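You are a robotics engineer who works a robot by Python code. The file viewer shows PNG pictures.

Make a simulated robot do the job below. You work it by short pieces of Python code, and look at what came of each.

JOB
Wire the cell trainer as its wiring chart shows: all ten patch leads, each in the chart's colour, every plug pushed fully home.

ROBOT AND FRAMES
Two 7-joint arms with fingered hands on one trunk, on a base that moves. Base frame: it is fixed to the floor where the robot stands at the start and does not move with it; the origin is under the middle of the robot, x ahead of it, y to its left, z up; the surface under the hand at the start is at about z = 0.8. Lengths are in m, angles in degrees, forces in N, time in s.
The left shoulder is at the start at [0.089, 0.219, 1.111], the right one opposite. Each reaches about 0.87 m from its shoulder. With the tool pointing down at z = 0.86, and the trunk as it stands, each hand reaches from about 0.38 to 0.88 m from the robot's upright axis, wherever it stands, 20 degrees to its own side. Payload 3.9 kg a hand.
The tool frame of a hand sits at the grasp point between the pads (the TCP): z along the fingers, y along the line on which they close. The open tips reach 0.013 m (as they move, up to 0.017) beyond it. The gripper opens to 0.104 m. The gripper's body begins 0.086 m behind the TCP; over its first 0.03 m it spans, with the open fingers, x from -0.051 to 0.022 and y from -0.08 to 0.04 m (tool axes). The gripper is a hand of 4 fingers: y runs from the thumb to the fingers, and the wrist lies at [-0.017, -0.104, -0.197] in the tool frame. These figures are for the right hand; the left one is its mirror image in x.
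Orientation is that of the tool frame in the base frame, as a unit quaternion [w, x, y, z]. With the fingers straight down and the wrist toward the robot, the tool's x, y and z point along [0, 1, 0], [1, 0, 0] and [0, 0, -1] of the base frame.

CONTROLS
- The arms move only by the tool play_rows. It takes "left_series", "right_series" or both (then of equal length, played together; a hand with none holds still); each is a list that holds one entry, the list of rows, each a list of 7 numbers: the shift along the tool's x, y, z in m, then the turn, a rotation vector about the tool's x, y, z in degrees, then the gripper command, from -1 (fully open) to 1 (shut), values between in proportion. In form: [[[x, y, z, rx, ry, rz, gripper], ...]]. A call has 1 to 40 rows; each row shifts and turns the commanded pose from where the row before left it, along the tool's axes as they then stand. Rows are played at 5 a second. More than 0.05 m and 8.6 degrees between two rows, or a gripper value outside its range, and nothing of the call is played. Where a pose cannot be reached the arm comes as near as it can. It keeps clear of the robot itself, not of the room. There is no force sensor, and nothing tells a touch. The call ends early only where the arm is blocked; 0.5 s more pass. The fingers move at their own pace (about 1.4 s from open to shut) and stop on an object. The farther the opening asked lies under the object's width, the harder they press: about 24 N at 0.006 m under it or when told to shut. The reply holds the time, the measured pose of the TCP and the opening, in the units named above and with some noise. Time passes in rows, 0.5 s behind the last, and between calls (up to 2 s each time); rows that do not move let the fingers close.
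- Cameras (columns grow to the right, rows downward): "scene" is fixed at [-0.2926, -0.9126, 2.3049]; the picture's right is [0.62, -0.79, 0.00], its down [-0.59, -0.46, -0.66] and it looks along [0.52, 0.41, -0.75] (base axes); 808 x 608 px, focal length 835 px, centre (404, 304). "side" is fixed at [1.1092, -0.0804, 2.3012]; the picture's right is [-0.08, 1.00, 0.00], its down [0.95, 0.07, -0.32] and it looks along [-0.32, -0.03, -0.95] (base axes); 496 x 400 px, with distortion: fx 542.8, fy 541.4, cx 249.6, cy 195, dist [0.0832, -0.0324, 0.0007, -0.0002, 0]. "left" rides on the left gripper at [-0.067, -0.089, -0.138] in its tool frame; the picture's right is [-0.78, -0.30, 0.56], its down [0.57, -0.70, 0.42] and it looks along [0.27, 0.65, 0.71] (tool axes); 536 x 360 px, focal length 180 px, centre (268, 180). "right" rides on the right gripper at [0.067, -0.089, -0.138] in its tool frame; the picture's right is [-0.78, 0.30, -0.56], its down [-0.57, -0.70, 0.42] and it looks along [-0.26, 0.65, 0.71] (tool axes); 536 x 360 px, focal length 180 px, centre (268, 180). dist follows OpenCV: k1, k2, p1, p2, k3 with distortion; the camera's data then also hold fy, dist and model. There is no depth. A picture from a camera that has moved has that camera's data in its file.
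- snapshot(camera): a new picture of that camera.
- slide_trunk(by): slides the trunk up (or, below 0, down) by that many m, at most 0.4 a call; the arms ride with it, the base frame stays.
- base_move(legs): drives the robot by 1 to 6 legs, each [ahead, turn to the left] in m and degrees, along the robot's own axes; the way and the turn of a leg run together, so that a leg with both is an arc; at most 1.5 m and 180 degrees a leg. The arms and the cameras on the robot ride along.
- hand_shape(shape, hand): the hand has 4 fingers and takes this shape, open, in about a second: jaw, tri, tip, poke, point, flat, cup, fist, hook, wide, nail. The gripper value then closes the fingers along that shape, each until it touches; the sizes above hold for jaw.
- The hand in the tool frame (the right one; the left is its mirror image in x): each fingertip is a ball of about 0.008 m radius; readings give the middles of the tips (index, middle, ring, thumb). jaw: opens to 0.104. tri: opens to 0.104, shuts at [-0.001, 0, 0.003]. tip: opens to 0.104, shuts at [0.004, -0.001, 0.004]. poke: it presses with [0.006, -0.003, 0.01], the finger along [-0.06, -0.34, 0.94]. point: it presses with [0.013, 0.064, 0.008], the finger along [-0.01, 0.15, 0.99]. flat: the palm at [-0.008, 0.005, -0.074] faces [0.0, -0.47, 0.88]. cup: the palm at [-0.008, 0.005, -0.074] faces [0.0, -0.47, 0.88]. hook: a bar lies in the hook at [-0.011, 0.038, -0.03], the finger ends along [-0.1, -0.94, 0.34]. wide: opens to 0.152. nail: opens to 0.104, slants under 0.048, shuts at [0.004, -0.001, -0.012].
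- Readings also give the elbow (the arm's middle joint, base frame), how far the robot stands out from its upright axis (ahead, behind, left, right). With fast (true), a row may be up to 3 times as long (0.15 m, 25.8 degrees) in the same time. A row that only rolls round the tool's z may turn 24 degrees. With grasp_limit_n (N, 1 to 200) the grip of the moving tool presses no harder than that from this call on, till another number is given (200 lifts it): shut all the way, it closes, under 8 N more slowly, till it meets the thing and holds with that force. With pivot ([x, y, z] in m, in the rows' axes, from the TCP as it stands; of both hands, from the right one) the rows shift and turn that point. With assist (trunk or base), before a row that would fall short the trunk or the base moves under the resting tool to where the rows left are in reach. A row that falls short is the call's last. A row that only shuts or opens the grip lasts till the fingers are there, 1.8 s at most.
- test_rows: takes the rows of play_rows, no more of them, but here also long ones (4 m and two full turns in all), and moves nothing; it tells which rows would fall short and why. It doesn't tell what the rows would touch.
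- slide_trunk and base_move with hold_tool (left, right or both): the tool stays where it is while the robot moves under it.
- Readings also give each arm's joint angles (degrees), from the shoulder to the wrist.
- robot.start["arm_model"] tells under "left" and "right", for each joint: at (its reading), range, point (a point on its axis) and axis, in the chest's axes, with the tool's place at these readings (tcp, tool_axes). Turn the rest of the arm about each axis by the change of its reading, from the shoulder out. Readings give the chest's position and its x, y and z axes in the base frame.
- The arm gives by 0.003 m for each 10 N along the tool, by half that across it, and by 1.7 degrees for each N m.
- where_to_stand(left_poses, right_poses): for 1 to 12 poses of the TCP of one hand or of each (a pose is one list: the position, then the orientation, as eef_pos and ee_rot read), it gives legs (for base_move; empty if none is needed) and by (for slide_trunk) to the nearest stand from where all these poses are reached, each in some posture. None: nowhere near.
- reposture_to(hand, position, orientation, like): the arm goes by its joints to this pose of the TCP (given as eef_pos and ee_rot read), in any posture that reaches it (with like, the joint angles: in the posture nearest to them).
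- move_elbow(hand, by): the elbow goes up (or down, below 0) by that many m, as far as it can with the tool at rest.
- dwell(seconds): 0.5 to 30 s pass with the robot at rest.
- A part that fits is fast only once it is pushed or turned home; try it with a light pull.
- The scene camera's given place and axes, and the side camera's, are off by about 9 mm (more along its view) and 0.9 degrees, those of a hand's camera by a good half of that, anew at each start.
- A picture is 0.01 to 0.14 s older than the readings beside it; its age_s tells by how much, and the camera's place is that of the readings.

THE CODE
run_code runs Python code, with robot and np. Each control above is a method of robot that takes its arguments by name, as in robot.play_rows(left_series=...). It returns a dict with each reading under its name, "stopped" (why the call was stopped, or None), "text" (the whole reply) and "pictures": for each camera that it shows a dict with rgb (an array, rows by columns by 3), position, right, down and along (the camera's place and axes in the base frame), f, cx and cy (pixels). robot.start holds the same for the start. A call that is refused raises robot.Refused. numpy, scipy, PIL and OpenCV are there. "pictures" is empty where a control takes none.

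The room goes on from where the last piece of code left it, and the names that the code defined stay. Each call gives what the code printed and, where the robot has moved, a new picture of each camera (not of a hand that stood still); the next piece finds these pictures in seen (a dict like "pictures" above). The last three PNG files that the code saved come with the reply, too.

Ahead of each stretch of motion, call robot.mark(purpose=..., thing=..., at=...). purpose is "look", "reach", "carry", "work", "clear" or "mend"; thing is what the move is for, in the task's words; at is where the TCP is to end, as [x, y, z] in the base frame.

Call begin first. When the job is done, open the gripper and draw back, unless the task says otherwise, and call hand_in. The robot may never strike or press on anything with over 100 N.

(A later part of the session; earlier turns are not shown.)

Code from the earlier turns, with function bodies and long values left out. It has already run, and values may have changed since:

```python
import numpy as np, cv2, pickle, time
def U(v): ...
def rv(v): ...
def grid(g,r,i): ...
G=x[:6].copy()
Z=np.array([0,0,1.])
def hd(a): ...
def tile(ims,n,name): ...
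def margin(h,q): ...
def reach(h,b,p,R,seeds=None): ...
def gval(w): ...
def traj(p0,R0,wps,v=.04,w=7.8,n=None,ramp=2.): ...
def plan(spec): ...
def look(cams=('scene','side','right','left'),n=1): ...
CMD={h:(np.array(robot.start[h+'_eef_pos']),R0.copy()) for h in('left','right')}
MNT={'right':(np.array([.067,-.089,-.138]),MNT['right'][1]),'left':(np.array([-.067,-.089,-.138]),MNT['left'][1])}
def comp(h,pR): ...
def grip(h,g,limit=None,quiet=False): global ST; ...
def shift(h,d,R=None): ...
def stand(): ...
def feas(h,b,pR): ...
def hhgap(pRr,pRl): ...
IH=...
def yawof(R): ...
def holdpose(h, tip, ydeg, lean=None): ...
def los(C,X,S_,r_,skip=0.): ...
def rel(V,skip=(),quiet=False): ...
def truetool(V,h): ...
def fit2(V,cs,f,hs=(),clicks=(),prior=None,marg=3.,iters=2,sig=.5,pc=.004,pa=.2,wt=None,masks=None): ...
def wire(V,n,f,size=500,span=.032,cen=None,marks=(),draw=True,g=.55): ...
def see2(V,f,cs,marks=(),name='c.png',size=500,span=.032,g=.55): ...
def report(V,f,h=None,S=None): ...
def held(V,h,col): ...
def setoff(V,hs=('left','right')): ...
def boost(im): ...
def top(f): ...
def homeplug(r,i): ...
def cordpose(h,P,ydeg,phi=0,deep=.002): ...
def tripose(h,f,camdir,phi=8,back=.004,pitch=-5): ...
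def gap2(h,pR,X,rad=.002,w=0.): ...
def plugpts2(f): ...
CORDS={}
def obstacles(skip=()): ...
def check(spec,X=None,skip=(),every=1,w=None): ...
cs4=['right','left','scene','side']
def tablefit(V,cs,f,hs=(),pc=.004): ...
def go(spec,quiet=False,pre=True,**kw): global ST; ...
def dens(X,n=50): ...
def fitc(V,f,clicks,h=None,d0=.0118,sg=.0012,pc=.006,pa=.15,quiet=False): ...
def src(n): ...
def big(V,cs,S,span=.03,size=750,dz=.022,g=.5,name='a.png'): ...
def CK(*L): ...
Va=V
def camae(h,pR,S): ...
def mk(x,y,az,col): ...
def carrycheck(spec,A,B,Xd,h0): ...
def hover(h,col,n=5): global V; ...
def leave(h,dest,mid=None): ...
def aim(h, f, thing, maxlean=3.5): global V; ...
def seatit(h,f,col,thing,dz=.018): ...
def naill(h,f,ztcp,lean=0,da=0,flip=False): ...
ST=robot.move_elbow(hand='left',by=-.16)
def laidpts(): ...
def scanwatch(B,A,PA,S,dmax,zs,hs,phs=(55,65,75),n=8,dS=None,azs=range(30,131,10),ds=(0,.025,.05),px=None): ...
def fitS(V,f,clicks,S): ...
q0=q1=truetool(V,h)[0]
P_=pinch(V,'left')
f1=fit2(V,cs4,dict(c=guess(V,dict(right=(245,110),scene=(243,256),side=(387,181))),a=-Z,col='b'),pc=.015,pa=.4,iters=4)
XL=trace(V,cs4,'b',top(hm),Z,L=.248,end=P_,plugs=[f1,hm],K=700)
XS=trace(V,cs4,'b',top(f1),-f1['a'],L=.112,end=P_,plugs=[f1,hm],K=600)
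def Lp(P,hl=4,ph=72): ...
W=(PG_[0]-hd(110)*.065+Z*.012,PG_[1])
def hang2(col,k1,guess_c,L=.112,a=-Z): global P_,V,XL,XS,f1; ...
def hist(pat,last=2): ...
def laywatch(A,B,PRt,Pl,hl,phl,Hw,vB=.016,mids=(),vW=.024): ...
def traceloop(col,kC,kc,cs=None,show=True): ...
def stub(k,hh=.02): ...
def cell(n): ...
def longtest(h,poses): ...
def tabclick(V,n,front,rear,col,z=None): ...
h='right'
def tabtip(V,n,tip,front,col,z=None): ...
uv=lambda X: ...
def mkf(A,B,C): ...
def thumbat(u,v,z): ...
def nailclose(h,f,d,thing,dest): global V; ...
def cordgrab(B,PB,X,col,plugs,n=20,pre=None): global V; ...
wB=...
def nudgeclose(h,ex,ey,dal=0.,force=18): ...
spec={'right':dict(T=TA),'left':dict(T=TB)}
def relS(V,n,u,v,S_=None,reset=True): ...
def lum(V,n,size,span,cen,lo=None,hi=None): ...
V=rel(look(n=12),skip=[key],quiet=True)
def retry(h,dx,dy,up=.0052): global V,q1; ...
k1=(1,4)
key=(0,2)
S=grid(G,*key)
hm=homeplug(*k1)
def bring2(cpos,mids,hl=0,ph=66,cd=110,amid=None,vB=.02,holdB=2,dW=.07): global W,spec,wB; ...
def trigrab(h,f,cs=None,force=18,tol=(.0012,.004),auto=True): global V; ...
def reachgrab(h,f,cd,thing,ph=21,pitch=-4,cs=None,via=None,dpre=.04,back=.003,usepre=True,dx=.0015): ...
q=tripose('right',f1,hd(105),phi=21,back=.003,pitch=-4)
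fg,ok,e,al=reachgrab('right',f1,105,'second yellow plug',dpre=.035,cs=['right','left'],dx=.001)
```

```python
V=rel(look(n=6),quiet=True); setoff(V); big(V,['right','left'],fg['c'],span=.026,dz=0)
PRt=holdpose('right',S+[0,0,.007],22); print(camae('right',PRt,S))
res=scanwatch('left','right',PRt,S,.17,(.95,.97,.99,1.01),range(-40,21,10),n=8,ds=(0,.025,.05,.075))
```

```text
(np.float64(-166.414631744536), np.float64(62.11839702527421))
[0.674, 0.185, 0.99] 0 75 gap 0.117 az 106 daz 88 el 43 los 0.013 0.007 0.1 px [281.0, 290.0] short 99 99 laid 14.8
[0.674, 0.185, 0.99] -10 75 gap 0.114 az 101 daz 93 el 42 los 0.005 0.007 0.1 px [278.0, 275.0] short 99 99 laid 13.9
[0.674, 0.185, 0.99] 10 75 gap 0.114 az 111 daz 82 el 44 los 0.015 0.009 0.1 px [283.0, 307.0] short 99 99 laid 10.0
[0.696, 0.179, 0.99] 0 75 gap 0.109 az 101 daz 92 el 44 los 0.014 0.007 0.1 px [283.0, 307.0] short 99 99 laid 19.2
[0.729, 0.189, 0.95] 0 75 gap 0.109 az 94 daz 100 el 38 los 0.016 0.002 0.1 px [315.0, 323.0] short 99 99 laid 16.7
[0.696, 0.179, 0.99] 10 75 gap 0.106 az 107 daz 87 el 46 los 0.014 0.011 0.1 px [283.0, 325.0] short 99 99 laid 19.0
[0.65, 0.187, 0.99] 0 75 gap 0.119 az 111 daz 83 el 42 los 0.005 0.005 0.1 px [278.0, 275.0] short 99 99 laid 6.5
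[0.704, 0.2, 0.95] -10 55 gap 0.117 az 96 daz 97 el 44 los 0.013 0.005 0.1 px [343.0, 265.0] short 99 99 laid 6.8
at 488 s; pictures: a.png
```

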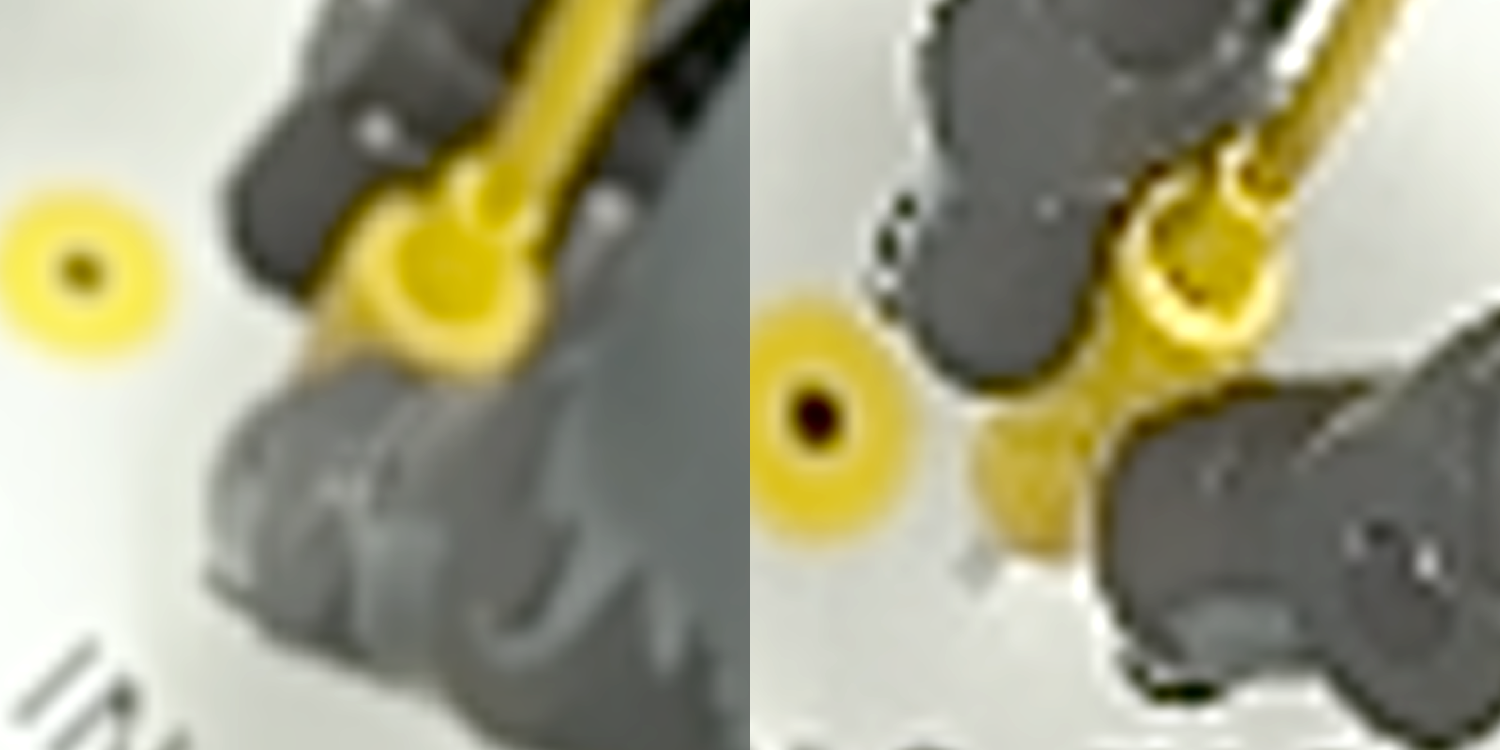

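```python
ck=CK(('right','rear',447,280,.4),('right','edge',318,325,.6),('right','edge',535,350,.8),('left','rear',1203,268,.4),('left','tip',972,575,.6),('left','fring',972,460,.6),('left','fring',1040,555,.6),('left','edge',1255,355,.7))
f=fitc(V,held(V,h,'y'),ck,h,pc=.005,pa=.2); report(V,f,h)
PRt=holdpose('right',S+[0,0,.007],22); Hw=Lp([.69,.178,.992],0,75)
spec=laywatch('right','left',PRt,[.688,.088,.972],-4,50,Hw,vB=.012,mids=[Lp([.69,.145,1.012],0,62)])
check(spec,every=2); pp=plan(spec); print([round(float(np.linalg.norm(b[0]-(a[0]+a[1]@(IH['right'][0]-IH['right'][1]*.022)))),3) for a,b in zip(pp['right'][0],pp['left'][0])])
```

```text
residuals [('r', 'rear', [0.0, 0.1]), ('r', 'edge', [-0.2]), ('r', 'edge', [1.3]), ('l', 'rear', [0.3, 0.0]), ('l', 'tip', [0.1, -0.0]), ('l', 'fring', [0.1]), ('l', 'fring', [-0.3]), ('l', 'edge', [-0.1])]
c [0.6246 0.0222 0.9186] lean(deg x,y) [-7.6 -0.6] sd [0.65 0.79 0.71] rms 0.58
   in hand c [-3.2  0.3  7.4] a [-0.29  -0.092  0.953] tips along [-6.7 -2.3 -5.6] dist [11.  10.2 12.9]
 0 hh   32 | l [0.651 0.067 1.021] floor 139.4 chart 180 plugs 103.4 laid (11.1, (30, 174)) | r [0.626 0.023 0.926] floor 57.6 chart 146 plugs 58.6 laid (44.7, (11, 181))
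 2 hh   15 | l [0.664 0.074 1.003] floor 126.0 chart 161 plugs 92.1 laid (5.9, (29, 173)) | r [0.64  0.042 0.918] floor 50.5 chart 132 plugs 36.1 laid (25.9, (10, 182))
 4 hh   12 | l [0.68  0.083 0.983] floor 110.8 chart 140 plugs 79.7 laid (0.1, (2, 175)) | r [0.648 0.051 0.908] floor 40.6 chart 122 plugs 21.1 laid (16.1, (10, 184))
 6 hh   16 | l [0.688 0.087 0.973] floor 101.4 chart 129 plugs 73.9 laid (-7.6, (3, 174)) | r [0.648 0.05  0.897] floor 29.9 chart 117 plugs 17.0 laid (17.6, (10, 185))
 8 hh   17 | l [0.688 0.087 0.973] floor 101.7 chart 124 plugs 72.6 laid (-9.6, (2, 175)) | r [0.647 0.049 0.895] floor 28.2 chart 116 plugs 17.4 laid (18.3, (11, 184))
10 hh   18 | l [0.688 0.089 0.975] floor 104.3 chart 126 plugs 75.2 laid (-8.9, (2, 175)) | r [0.647 0.049 0.895] floor 28.2 chart 116 plugs 17.4 laid (18.3, (11, 184))
12 hh   43 | l [0.688 0.109 0.995] floor 123.8 chart 139 plugs 95.7 laid (4.1, (0, 174)) | r [0.647 0.049 0.895] floor 28.2 chart 116 plugs 17.4 laid (18.3, (11, 184))
14 hh   91 | l [0.69  0.156 1.011] floor 137.3 chart 160 plugs 113.3 laid (27.9, (0, 168)) | r [0.647 0.049 0.895] floor 28.2 chart 116 plugs 17.4 laid (18.3, (11, 184))
16 hh  107 | l [0.69  0.178 0.993] floor 123.8 chart 160 plugs 103.7 laid (19.1, (0, 166)) | r [0.647 0.049 0.895] floor 28.2 chart 116 plugs 17.4 laid (18.3, (11, 184))
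17 rows: every row is in reach
[0.095, 0.088, 0.081, 0.077, 0.075, 0.078, 0.082, 0.084, 0.084, 0.084, 0.087, 0.097, 0.112, 0.137, 0.154, 0.159, 0.16]
at 488 s; pictures: scene, side
```

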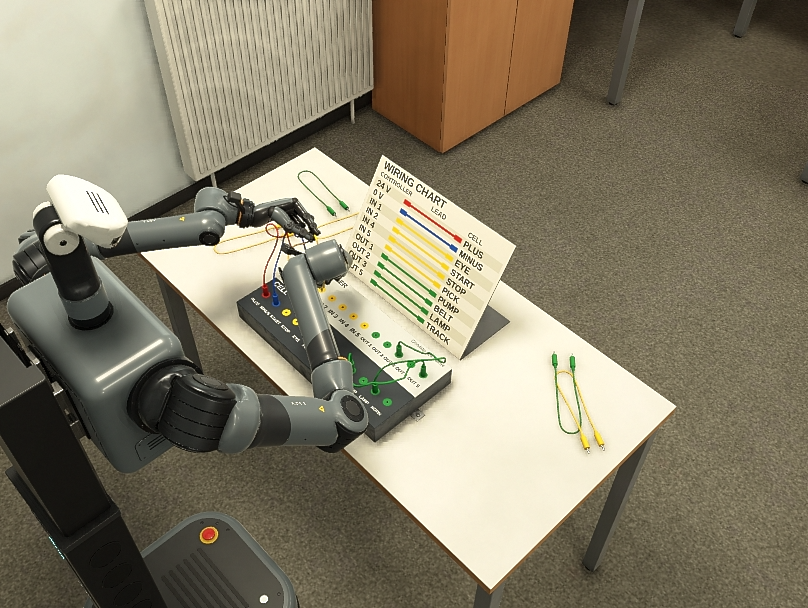

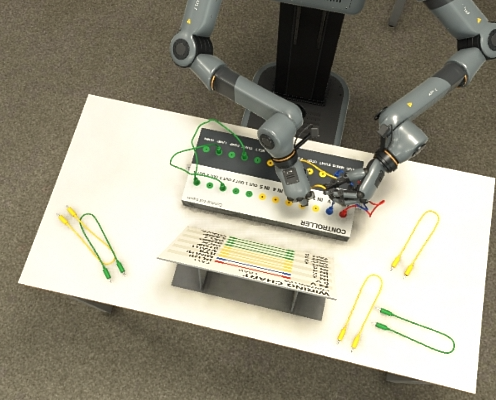

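```python
def laywatch(A,B,PRt,Pl,hl,phl,Hw,vB=.016,mids=(),vW=.024,up=.012):
    Lay=cordpose(B,np.array(Pl),hl,phl,deep=.004); pr,Rr=CMD[A]
    TB=traj(*CMD[B],[Lay],vB,ramp=2); n=len(TB); TB+=[TB[-1]]*3
    back=(Lay[0]-Lay[1][:,2]*.028+Z*.004,Lay[1]); TB+=traj(*Lay,[back+(.014,)]+list(mids)+[Hw],vW,ramp=2)
    Pu=comp(A,(PRt[0]+[0,0,up],PRt[1])); TA=traj(pr,Rr,[Pu],n=n+2); TA+=[TA[-1]]*1; TA+=traj(*TA[-1],[comp(A,PRt)],.004,ramp=2)
    return {B:dict(T=TB,gs=[1.]*n+[gval(.022)]),A:dict(T=TA)}
spec=laywatch('right','left',PRt,[.684,.098,.976],-4,50,Hw,vB=.012,mids=[Lp([.69,.15,1.012],0,62)])
pp=plan(spec); print([(round(float(np.linalg.norm(b[0]-(a[0]+a[1]@(IH['right'][0]-IH['right'][1]*.022)))),3),hhgap(a,b)[0]) for a,b in zip(pp['right'][0],pp['left'][0])])
robot.mark(purpose='carry',thing='yellow plug over IN 1',at=[float(x) for x in PRt[0]])
go(spec); hover('right','y')
```

```text
[(0.097, 0.035), (0.094, 0.033), (0.092, 0.032), (0.089, 0.032), (0.088, 0.032), (0.086, 0.03), (0.084, 0.027), (0.083, 0.025), (0.082, 0.024), (0.082, 0.024), (0.085, 0.026), (0.096, 0.034), (0.111, 0.047), (0.129, 0.064), (0.149, 0.083), (0.157, 0.097), (0.159, 0.105), (0.16, 0.107)]
18 rows, clock 492.0
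  left [0.6899 0.178  0.9935] err [-0.1  0.3  0.5] w 0.0222 q [8, 55, -7, 96, 117, -34, 17]
  right [0.6486 0.0488 0.8952] err [1.2 0.2 0.1] w 0.0037 q [46, 18, -56, 85, 35, -50, 42]
left no sockets
left no sockets
right n 5 dt [ 0.88  1.33 -1.16] dr [ 0.02  0.   -0.03] sd [0.21 0.22 0.2 ] max px 0.1
 right true [0.649  0.0493 0.8955] minus cmd mm [1.59 0.7  0.42] deg [-0.12 -0.08 -0.04] tips [[7.6, 6.6, 4.3], [-11.5, 6.8, 3.0], [-0.5, -12.8, 1.7]]
at 492 s; pictures: scene, right, left, side, a.png, b.png
```

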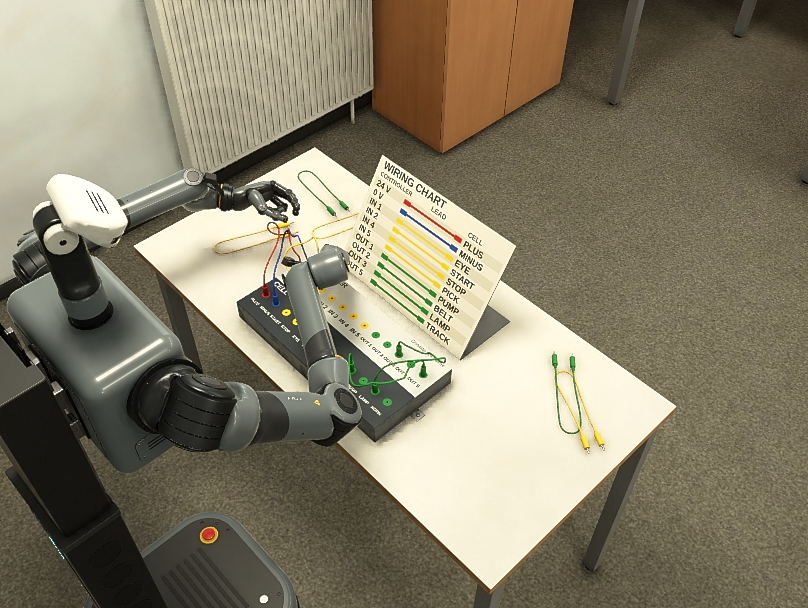

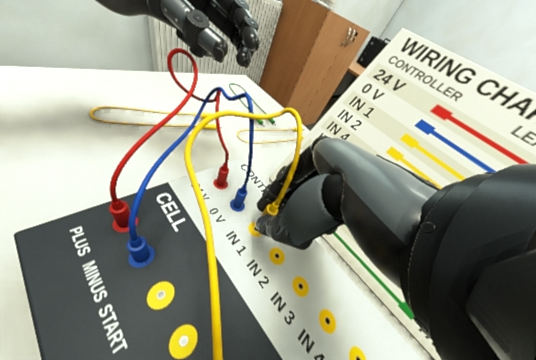

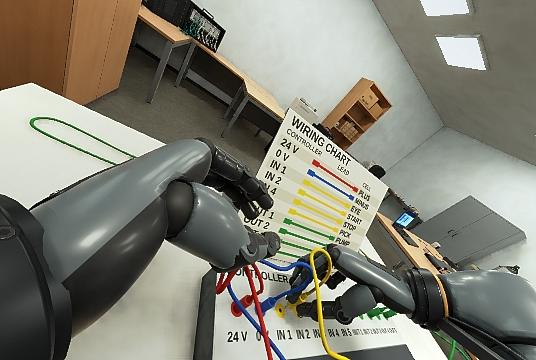

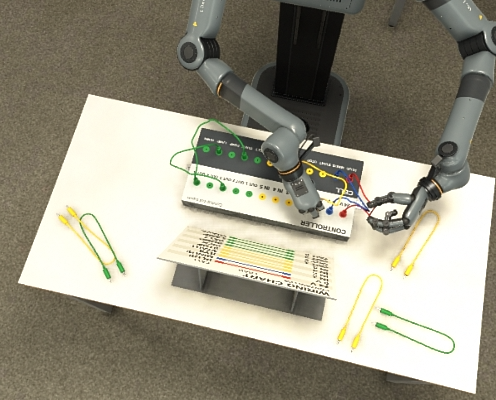

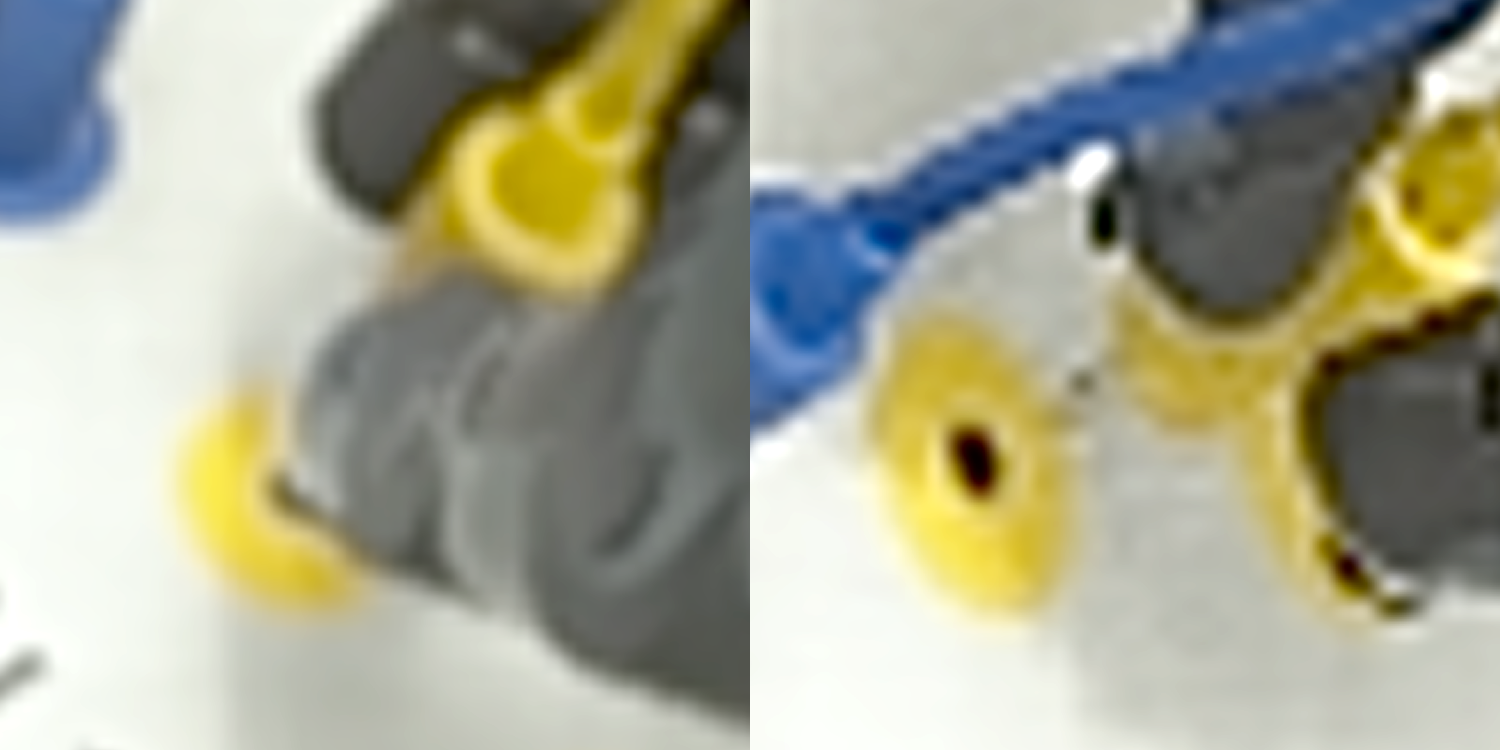

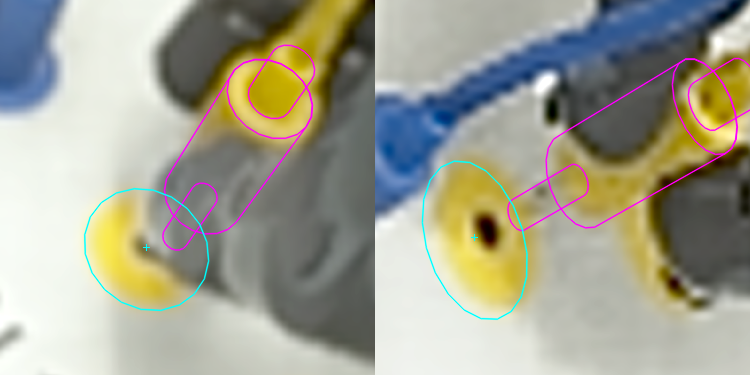

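```python
relS(V,'left',973,461)
ck=CK(('right','rear',546,198,.4),('right','edge',412,238,.6),('right','edge',385,290,.7),
      ('left','ring',1384,200,.5),('left','ring',1420,255,.5),('left','ring',1470,270,.5),('left','fring',1110,320,.6),('left','fring',1135,392,.6),('left','fring',1190,430,.6),('left','tip',1048,412,.8),('left','axis',1088,390,.7))
f=fitc(V,held(V,h,'y'),ck,h,pc=.003,pa=.06); report(V,f,h,S)
tile([boost(wire(V,n_,f,600,.027,cen=S+[0,0,.02],g=.5,marks=[S])) for n_ in('right','left')],2,'b.png')
```

```text
left turned by deg 0.33
  residuals [('r', 'rear', [-0.1, 0.2]), ('r', 'edge', [-0.0]), ('r', 'edge', [-0.5]), ('l', 'ring', [0.1]), ('l', 'ring', [-0.1]), ('l', 'ring', [-0.1]), ('l', 'fring', [0.3]), ('l', 'fring', [0.2]), ('l', 'fring', [-0.1]), ('l', 'tip', [0.4, -0.0]), ('l', 'axis', [-0.1])]
c [0.6504 0.0486 0.8874] lean(deg x,y) [0.1 0.6] sd [0.66 0.87 0.53] rms 0.45
   tip-socket mm [ 0.58 -2.52  7.21]
   in hand c [-3.5  0.3  7.5] a [-0.279 -0.084  0.957] tips along [-6.7 -2.6 -5.3] dist [11.3 10.9 13.6]
at 492 s; pictures: b.png
```

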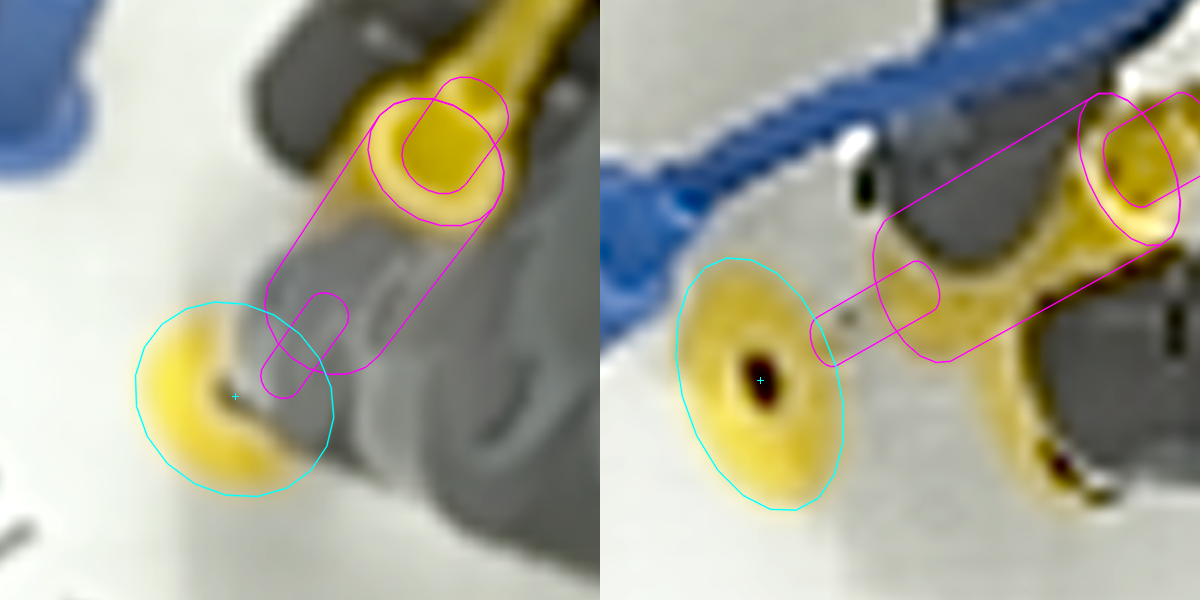

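```python
def enter(h,f,S,thing,w=(1,1)):
    global V,Va,q0,q1
    q0=truetool(V,h)[0]; d=S-f['tip']; Va=V
    robot.mark(purpose='work',thing=thing,at=[float(x) for x in q0+d-[0,0,.0135]])
    dz=min(d[2]+.0022,-.0005)
    go({h:dict(wps=[shift(h,[d[0],d[1],dz])],v=.003,ramp=1)},quiet=True)
    V=rel(look((h,),n=3),skip=[key],quiet=True); qm=truetool(V,h)[0]; r=q0+d-qm; l0=qm-CMD[h][0]; print('left to go',(r*1e3).round(1))
    go({h:dict(wps=[shift(h,[r[0],r[1],r[2]+.001]),shift(h,[r[0],r[1],r[2]-.004])],v=.0025,ramp=1)},quiet=True)
    V=rel(look(n=2),skip=[key],quiet=True); q1=truetool(V,h)[0]; lg=(q1-CMD[h][0]-l0)*1e3
    print('moved',((q1-q0)*1e3).round(1),'lag',lg.round(1),'off target',((q1-q0-d)*1e3).round(1)); return lg
lg=aim(h,f,'yellow plug into IN 1')
```

```text
left to go [ 0.1 -1.2 -1.9]
left no sockets
moved [-0.2  2.  -9.7] lag [ 0.3 -0.5  1.5] off target [ 0.3 -0.5 -2.5]
[[7.6, 6.6, 4.3], [-11.5, 6.8, 3.0], [0.1, -13.4, 2.5]]
at 494 s; pictures: scene, right, side, a.png
```

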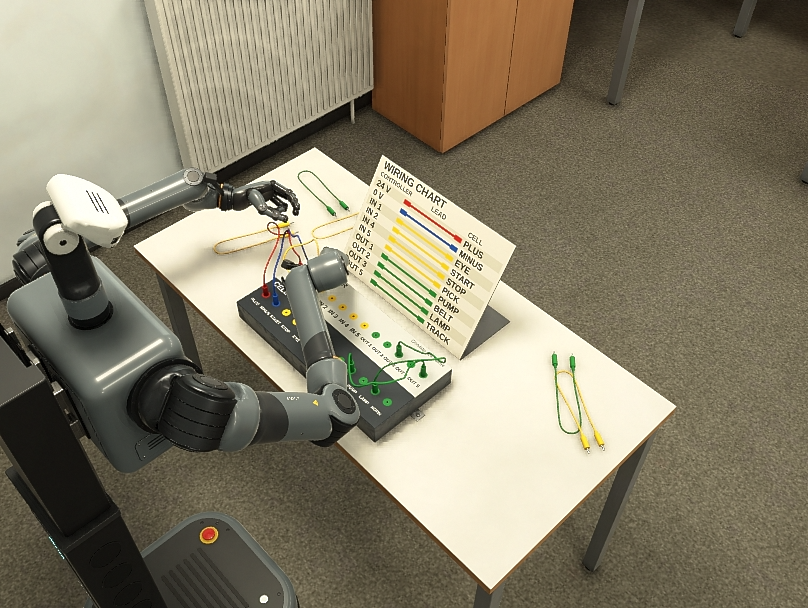

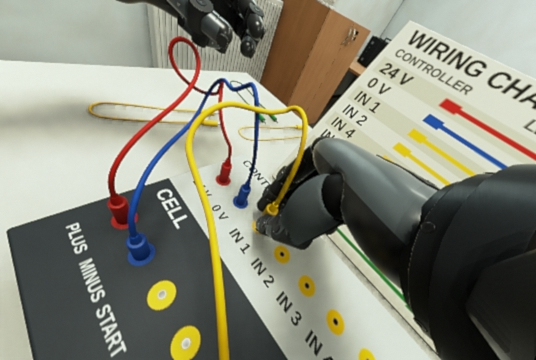

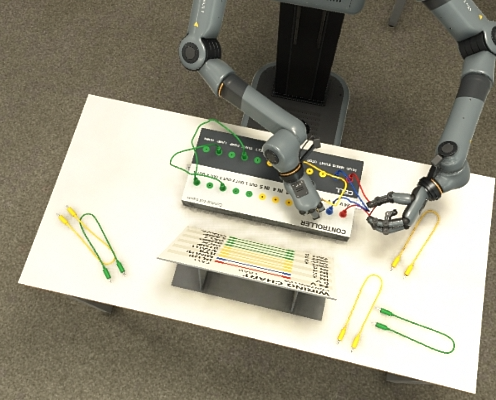

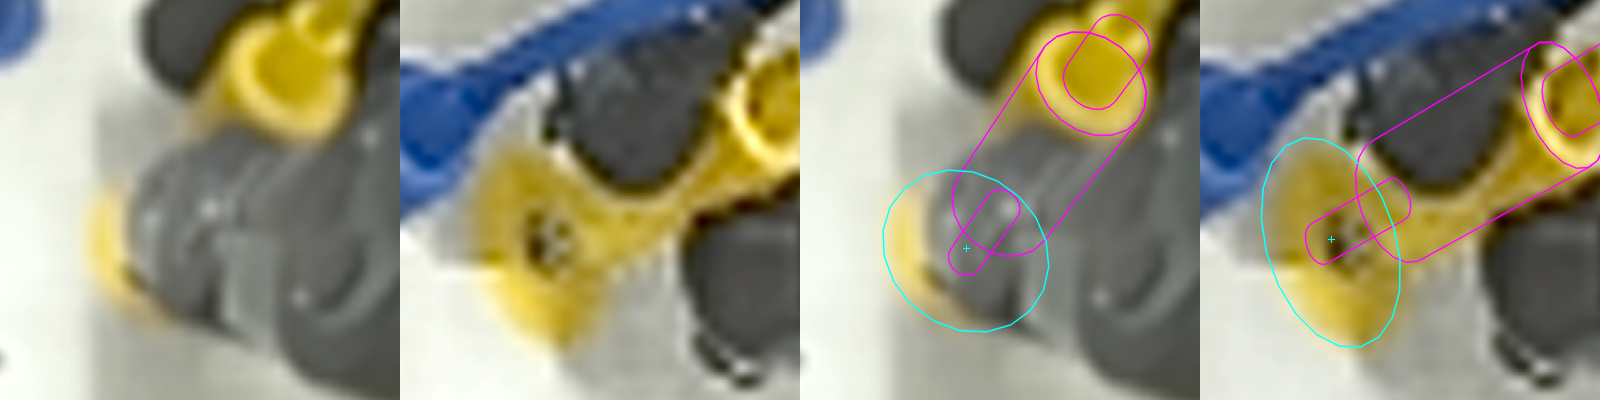

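```python
ok=seatit(h,f,'y','yellow plug in IN 1',dz=.018)
```

```text
left no sockets
pressed: moved [ -0.6   0.1 -11.8] tcp z 0.874 true-cmd [1.2 1.2 7.8] tips [[7.6, 6.6, 4.3], [-11.5, 6.8, 3.0], [0.8, -11.3, 2.9]]
stop - expected mm -0.8
left no sockets
pull: rose [-0.2  0.4  1.7] true-cmd-off [-0.6  0.9 -1.1]
left no sockets
at 499 s; pictures: scene, right, side, a.png
```

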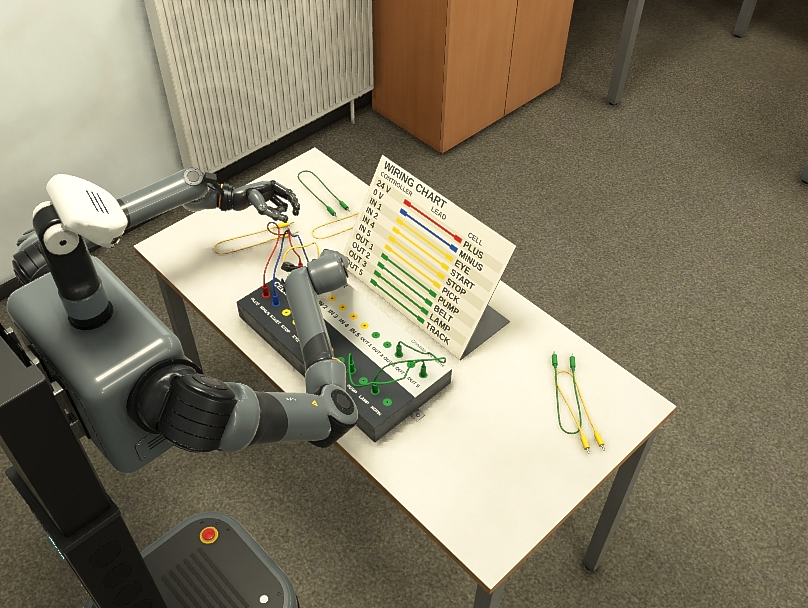

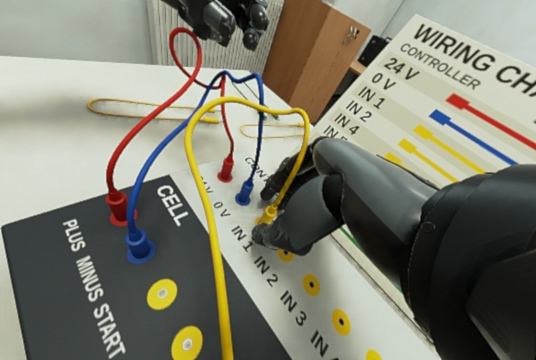

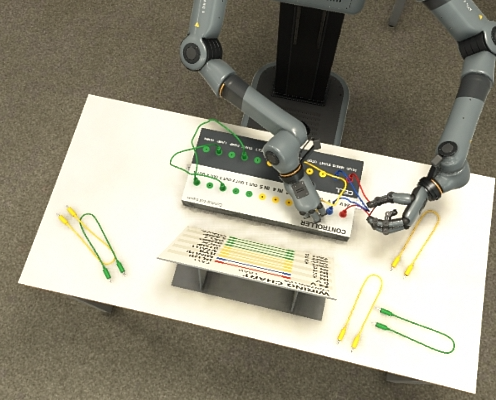

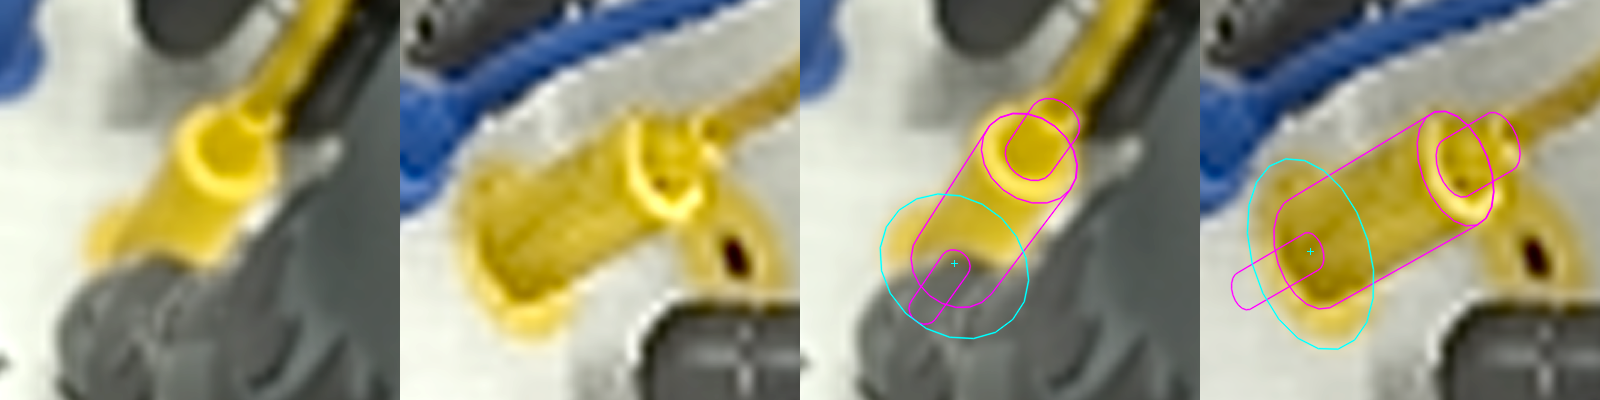

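```python
V=rel(look(n=3),quiet=True); setoff(V)
traceloop('b',1,1,show=False); X=traceloop('y',2,4)
def handfit(h,k,hs=(0,15,30,45),a_in=(-.25,-.1,.96),extra=()):
    sg=1 if h=='right' else -1; IH[h]=(np.array([-.002*sg,.0008,.0068]),U([a_in[0]*sg,a_in[1],a_in[2]])); O=np.concatenate([obstacles()]+[plugpts2(homeplug(*e)) for e in extra])
    for hdg in hs:
        q=holdpose(h,grid(G,*k)-Z*.0135,hdg*sg); C=q[0]+q[1]@MNT[h][0]; s=''
        for nm,Xc in CORDS.items():
            g=gap2(h,q,Xc,.002,.02); 
            if g[0]<8: s+=' %s:%.0f@%d/%d'%(nm,g[0],g[1][0],g[1][1])
        Cc=np.concatenate(list(CORDS.values()))
        print('  ',h,k,hdg*sg,'plugs',gap2(h,q,O,.006,.022)[0],'cords',s,'los',los(C,grid(G,*k)+[0,0,.03],Cc,np.full(len(Cc),.002))[0],feas(h,stand(),q) is not None)
for k in((1,2),(1,3),(1,5),(1,7),(0,8),(1,9),(0,7)):
    handfit('right',k,(15,30,45)); handfit('left',k,(30,45,60))
```

```text
left no sockets
[[0.552, 0.105, 0.888], [0.565, 0.117, 0.915], [0.581, 0.119, 0.941], [0.587, 0.113, 0.972], [0.599, 0.11, 1.001], [0.614, 0.106, 1.029], [0.607, 0.086, 1.048], [0.619, 0.074, 1.028], [0.631, 0.084, 1.001], [0.64, 0.088, 0.971], [0.651, 0.093, 0.941], [0.654, 0.09, 0.909]]
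[[0.535, -0.008, 0.888], [0.538, -0.021, 0.917], [0.539, -0.035, 0.946], [0.539, -0.052, 0.973], [0.542, -0.071, 0.998], [0.559, -0.088, 1.017], [0.58, -0.072, 1.003], [0.592, -0.05, 0.982], [0.603, -0.028, 0.963], [0.616, -0.006, 0.943], [0.626, 0.017, 0.923], [0.638, 0.038, 0.902]]
   right (1, 2) 15 plugs 12.7 cords  los 0.036 True
   right (1, 2) 30 plugs 8.2 cords  los 0.036 True
   right (1, 2) 45 plugs 2.9 cords  1-1:6@11/0 2-4:-3@45/18 los 0.036 True
   left (1, 2) -30 plugs 5.7 cords  1-1:-5@34/8 los 0.036 True
   left (1, 2) -45 plugs 12.5 cords  1-1:-10@35/9 los 0.034 True
   left (1, 2) -60 plugs 7.3 cords  1-1:-8@35/10 los 0.032 True
   right (1, 3) 15 plugs 6.6 cords  2-4:-8@35/8 los 0.036 True
   right (1, 3) 30 plugs 13.7 cords  2-4:-12@36/11 los 0.034 True
   right (1, 3) 45 plugs 5.9 cords  2-4:-22@43/13 los 0.031 True
   left (1, 3) -30 plugs 13.4 cords  los 0.036 True
   left (1, 3) -45 plugs 9.0 cords  los 0.036 True
   left (1, 3) -60 plugs 3.8 cords  1-1:3@43/12 2-4:7@11/0 los 0.036 True
   right (1, 5) 15 plugs 12.7 cords  2-4:-4@40/10 los 0.035 True
   right (1, 5) 30 plugs 8.2 cords  2-4:-7@40/10 los 0.036 True
   right (1, 5) 45 plugs 2.9 cords  2-4:-9@40/9 los 0.036 True
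   left (1, 5) -30 plugs 5.7 cords  2-4:-13@40/9 los 0.033 True
   left (1, 5) -45 plugs 12.5 cords  2-4:-10@40/9 los 0.03 True
   left (1, 5) -60 plugs 7.3 cords  2-4:-7@40/10 los 0.025 True
   right (1, 7) 15 plugs 6.6 cords  11-8:2@28/47 los 0.036 True
   right (1, 7) 30 plugs 13.7 cords  11-8:1@7/44 los 0.033 True
   right (1, 7) 45 plugs 5.9 cords  11-8:-10@6/44 los 0.026 True
   left (1, 7) -30 plugs 13.4 cords  2-4:5@35/11 los 0.037 True
   left (1, 7) -45 plugs 9.0 cords  2-4:-9@36/11 los 0.037 True
   left (1, 7) -60 plugs 3.8 cords  11-8:7@11/49 2-4:-15@43/12 los 0.037 True
   right (0, 8) 15 plugs 6.6 cords  9-10:4@29/44 los 0.035 True
   right (0, 8) 30 plugs 13.7 cords  los 0.033 True
   right (0, 8) 45 plugs 5.9 cords  9-10:5@6/42 los 0.03 True
   left (0, 8) -30 plugs 13.4 cords  2-4:-37@44/21 los 0.037 True
   left (0, 8) -45 plugs 9.0 cords  2-4:-29@44/24 los 0.037 True
   left (0, 8) -60 plugs 3.8 cords  9-10:7@11/45 2-4:-6@47/21 los 0.017 True
   right (1, 9) 15 plugs 6.6 cords  11-8:6@5/36 9-10:-7@27/4 los 0.016 True
   right (1, 9) 30 plugs 8.2 cords  9-10:-7@35/9 los 0.024 True
   right (1, 9) 45 plugs 2.9 cords  11-8:7@11/49 9-10:-2@36/10 los 0.031 True
   left (1, 9) -30 plugs 5.7 cords  11-8:-6@6/41 los 0.011 True
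   left (1, 9) -45 plugs 9.0 cords  11-8:-2@6/43 los 0.007 True
   left (1, 9) -60 plugs 3.8 cords  11-8:-1@6/44 9-10:7@11/0 2-4:-6@44/17 los 0.004 True
   right (0, 7) 15 plugs 28.3 cords  los 0.056 True
   right (0, 7) 30 plugs 36.1 cords  los 0.068 True
   right (0, 7) 45 plugs 27.7 cords  los 0.064 True
   left (0, 7) -30 plugs 49.3 cords  2-4:-31@43/26 los 0.037 True
   left (0, 7) -45 plugs 43.4 cords  2-4:-18@43/28 los 0.014 True
   left (0, 7) -60 plugs 37.9 cords  2-4:1@43/29 los 0.008 True
at 499 s; pictures: a.png
```

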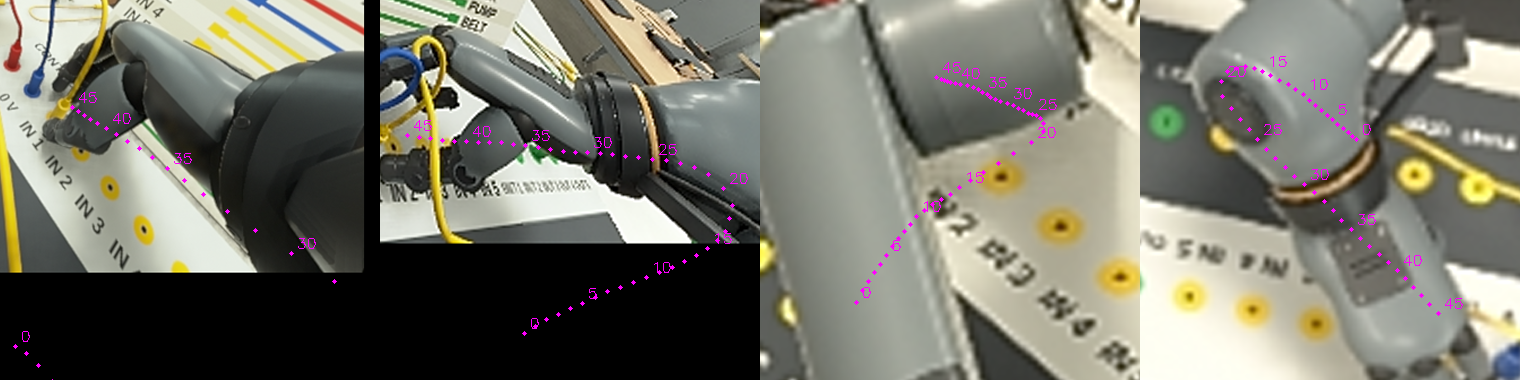

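```python
CORDS['1-1']=dens(np.array([[0.552,0.105,0.888],[0.561,0.112,0.917],[0.584,0.127,0.933],[0.611,0.142,0.935],[0.638,0.159,0.934],[0.665,0.174,0.941],[0.677,0.163,0.966],[0.664,0.135,0.971],[0.658,0.107,0.983],[0.649,0.092,0.96],[0.652,0.089,0.928],[0.656,0.089,0.89]]),46)
CORDS['2-4']=dens(np.array([[0.535,-0.008,0.888],[0.536,0.002,0.918],[0.552,0.023,0.936],[0.57,0.046,0.945],[0.587,0.073,0.95],[0.605,0.098,0.96],[0.63,0.10,0.975],[0.65,0.075,0.985],[0.652,0.055,0.96],[0.65,0.051,0.89]]),46)
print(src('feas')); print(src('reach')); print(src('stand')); print(stand()); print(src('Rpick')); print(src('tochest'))
G4a=tablefit(V,['scene','side'],mk(.912,.2545,-107,'g')); G4b=tablefit(V,['scene','side'],mk(.95,.243,-107,'g')); print(G4a['c'],G4a['az'],G4b['c'],G4b['az'])
```

```text
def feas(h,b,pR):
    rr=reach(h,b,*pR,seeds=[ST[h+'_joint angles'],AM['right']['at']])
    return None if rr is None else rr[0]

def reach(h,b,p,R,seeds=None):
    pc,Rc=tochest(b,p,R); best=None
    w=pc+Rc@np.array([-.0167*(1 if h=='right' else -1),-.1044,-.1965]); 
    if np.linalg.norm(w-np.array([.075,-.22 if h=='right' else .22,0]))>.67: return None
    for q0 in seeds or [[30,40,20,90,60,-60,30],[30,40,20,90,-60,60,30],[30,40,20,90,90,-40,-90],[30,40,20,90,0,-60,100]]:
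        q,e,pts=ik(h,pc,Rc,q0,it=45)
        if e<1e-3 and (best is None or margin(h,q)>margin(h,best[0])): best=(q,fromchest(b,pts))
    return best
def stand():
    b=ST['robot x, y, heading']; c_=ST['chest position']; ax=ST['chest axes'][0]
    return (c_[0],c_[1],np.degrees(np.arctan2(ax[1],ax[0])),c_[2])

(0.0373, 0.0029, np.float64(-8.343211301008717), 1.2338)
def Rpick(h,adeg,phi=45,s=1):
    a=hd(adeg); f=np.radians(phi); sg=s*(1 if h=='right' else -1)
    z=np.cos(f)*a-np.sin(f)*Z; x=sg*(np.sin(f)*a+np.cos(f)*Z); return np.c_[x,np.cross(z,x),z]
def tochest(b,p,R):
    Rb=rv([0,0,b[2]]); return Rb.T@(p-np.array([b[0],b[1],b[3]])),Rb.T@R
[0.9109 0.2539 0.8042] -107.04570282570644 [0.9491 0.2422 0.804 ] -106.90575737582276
at 499 s; pictures: none, as the robot has not moved
```

```python
Y4a=mk(.997,.174,-24,'y'); Y4b=mk(.98,.138,-24,'y'); Y3a=mk(.794,.316,-29,'y'); Y3b=mk(.775,.281,-29,'y'); G2a=mk(.845,-.477,28,'g'); G2b=mk(.865,-.511,28,'g'); Y2a=mk(.692,-.633,-129,'y'); Y2b=mk(.723,-.658,-129,'y')
def fq(h,b,q):
    r=reach(h,b,*q); return '  -' if r is None else '%3.0f'%margin(h,r[0])
IH['left']=(np.array([.002,.0008,.0068]),U([.25,-.1,.96])); IH['right']=(np.array([-.002,.0008,.0068]),U([-.25,-.1,.96]))
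for d in(0,.06,.10,.14,.18):
  for zc in(1.235,1.15,1.08):
    b=(.0373+.99*d,.003-.143*d,-8.3,zc); s='d %.2f z %.2f'%(d,zc)
    for nm,h_,f_,ln,da in(('G4a','left',G4a,0,0),('G4a','left',G4a,20,10),('Y4a','left',Y4a,23,-12),('Y4a','left',Y4a,35,-12),('Y3','left',Y3a,23,-12),('G2b','right',G2b,23,12),('Y2a','right',Y2a,0,-12)):
        s+=' %s%s'%(nm,fq(h_,b,naill(h_,f_,.7975,ln,da)))
    for h_,k in(('left',(1,7)),('left',(0,8)),('right',(1,9)),('right',(1,2)),('left',(1,3))):
        s+=' %s%s%s'%(h_[0],k,fq(h_,b,holdpose(h_,grid(G,*k),30 if h_=='right' else -40)))
    print(s)
```

```text
d 0.00 z 1.24 G4a  - G4a  - Y4a  - Y4a  - Y3 46 G2b  - Y2a  - l(1, 7) 30 l(0, 8) 47 r(1, 9) 23 r(1, 2) 40 l(1, 3) 22
d 0.00 z 1.15 G4a  - G4a  - Y4a  - Y4a  - Y3 45 G2b  - Y2a  - l(1, 7) 24 l(0, 8) 46 r(1, 9) 15 r(1, 2) 33 l(1, 3) 14
d 0.00 z 1.08 G4a  - G4a  - Y4a  - Y4a  - Y3 35 G2b  - Y2a  - l(1, 7) 20 l(0, 8) 43 r(1, 9) 12 r(1, 2) 29 l(1, 3) 10
d 0.06 z 1.24 G4a  - G4a  - Y4a  - Y4a  - Y3 46 G2b  - Y2a  - l(1, 7) 22 l(0, 8) 41 r(1, 9) 12 r(1, 2) 32 l(1, 3) 11
d 0.06 z 1.15 G4a 44 G4a 32 Y4a  - Y4a  - Y3 39 G2b  - Y2a  - l(1, 7) 15 l(0, 8) 34 r(1, 9)  4 r(1, 2) 25 l(1, 3)  4
d 0.06 z 1.08 G4a 53 G4a 46 Y4a  - Y4a  - Y3 31 G2b  - Y2a  - l(1, 7)  9 l(0, 8) 30 r(1, 9)  3 r(1, 2) 21 l(1, 3)  3
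d 0.10 z 1.24 G4a 48 G4a 38 Y4a  - Y4a  - Y3 46 G2b  - Y2a  - l(1, 7) 17 l(0, 8) 35 r(1, 9)  6 r(1, 2) 26 l(1, 3)  7
d 0.10 z 1.15 G4a 62 G4a 57 Y4a  - Y4a 22 Y3 37 G2b 33 Y2a  - l(1, 7) 10 l(0, 8) 28 r(1, 9)  4 r(1, 2) 20 l(1, 3)  5
d 0.10 z 1.08 G4a 54 G4a 53 Y4a 19 Y4a 39 Y3 29 G2b 45 Y2a  - l(1, 7)  7 l(0, 8) 25 r(1, 9) 11 r(1, 2) 14 l(1, 3)  3
d 0.14 z 1.24 G4a 64 G4a 59 Y4a  - Y4a 25 Y3 45 G2b 36 Y2a  - l(1, 7) 12 l(0, 8) 29 r(1, 9)  8 r(1, 2) 23 l(1, 3)  9
d 0.14 z 1.15 G4a 59 G4a 59 Y4a 37 Y4a 38 Y3 36 G2b 52 Y2a  - l(1, 7)  6 l(0, 8) 23 r(1, 9)  3 r(1, 2) 15 l(1, 3)  3
d 0.14 z 1.08 G4a 51 G4a 51 Y4a 38 Y4a 40 Y3 26 G2b 46 Y2a  - l(1, 7)  3 l(0, 8) 18 r(1, 9)  - r(1, 2) 12 l(1, 3)  -
d 0.18 z 1.24 G4a 66 G4a 66 Y4a 36 Y4a 35 Y3 44 G2b 49 Y2a  - l(1, 7)  9 l(0, 8) 25 r(1, 9) 11 r(1, 2) 20 l(1, 3)  7
d 0.18 z 1.15 G4a 55 G4a 57 Y4a 39 Y4a 38 Y3 32 G2b 50 Y2a  - l(1, 7)  3 l(0, 8) 18 r(1, 9)  - r(1, 2) 13 l(1, 3)  -
d 0.18 z 1.08 G4a 49 G4a 50 Y4a 32 Y4a 40 Y3 24 G2b 41 Y2a  - l(1, 7)  - l(0, 8) 15 r(1, 9)  - r(1, 2)  9 l(1, 3)  -
at 499 s; pictures: none, as the robot has not moved
```

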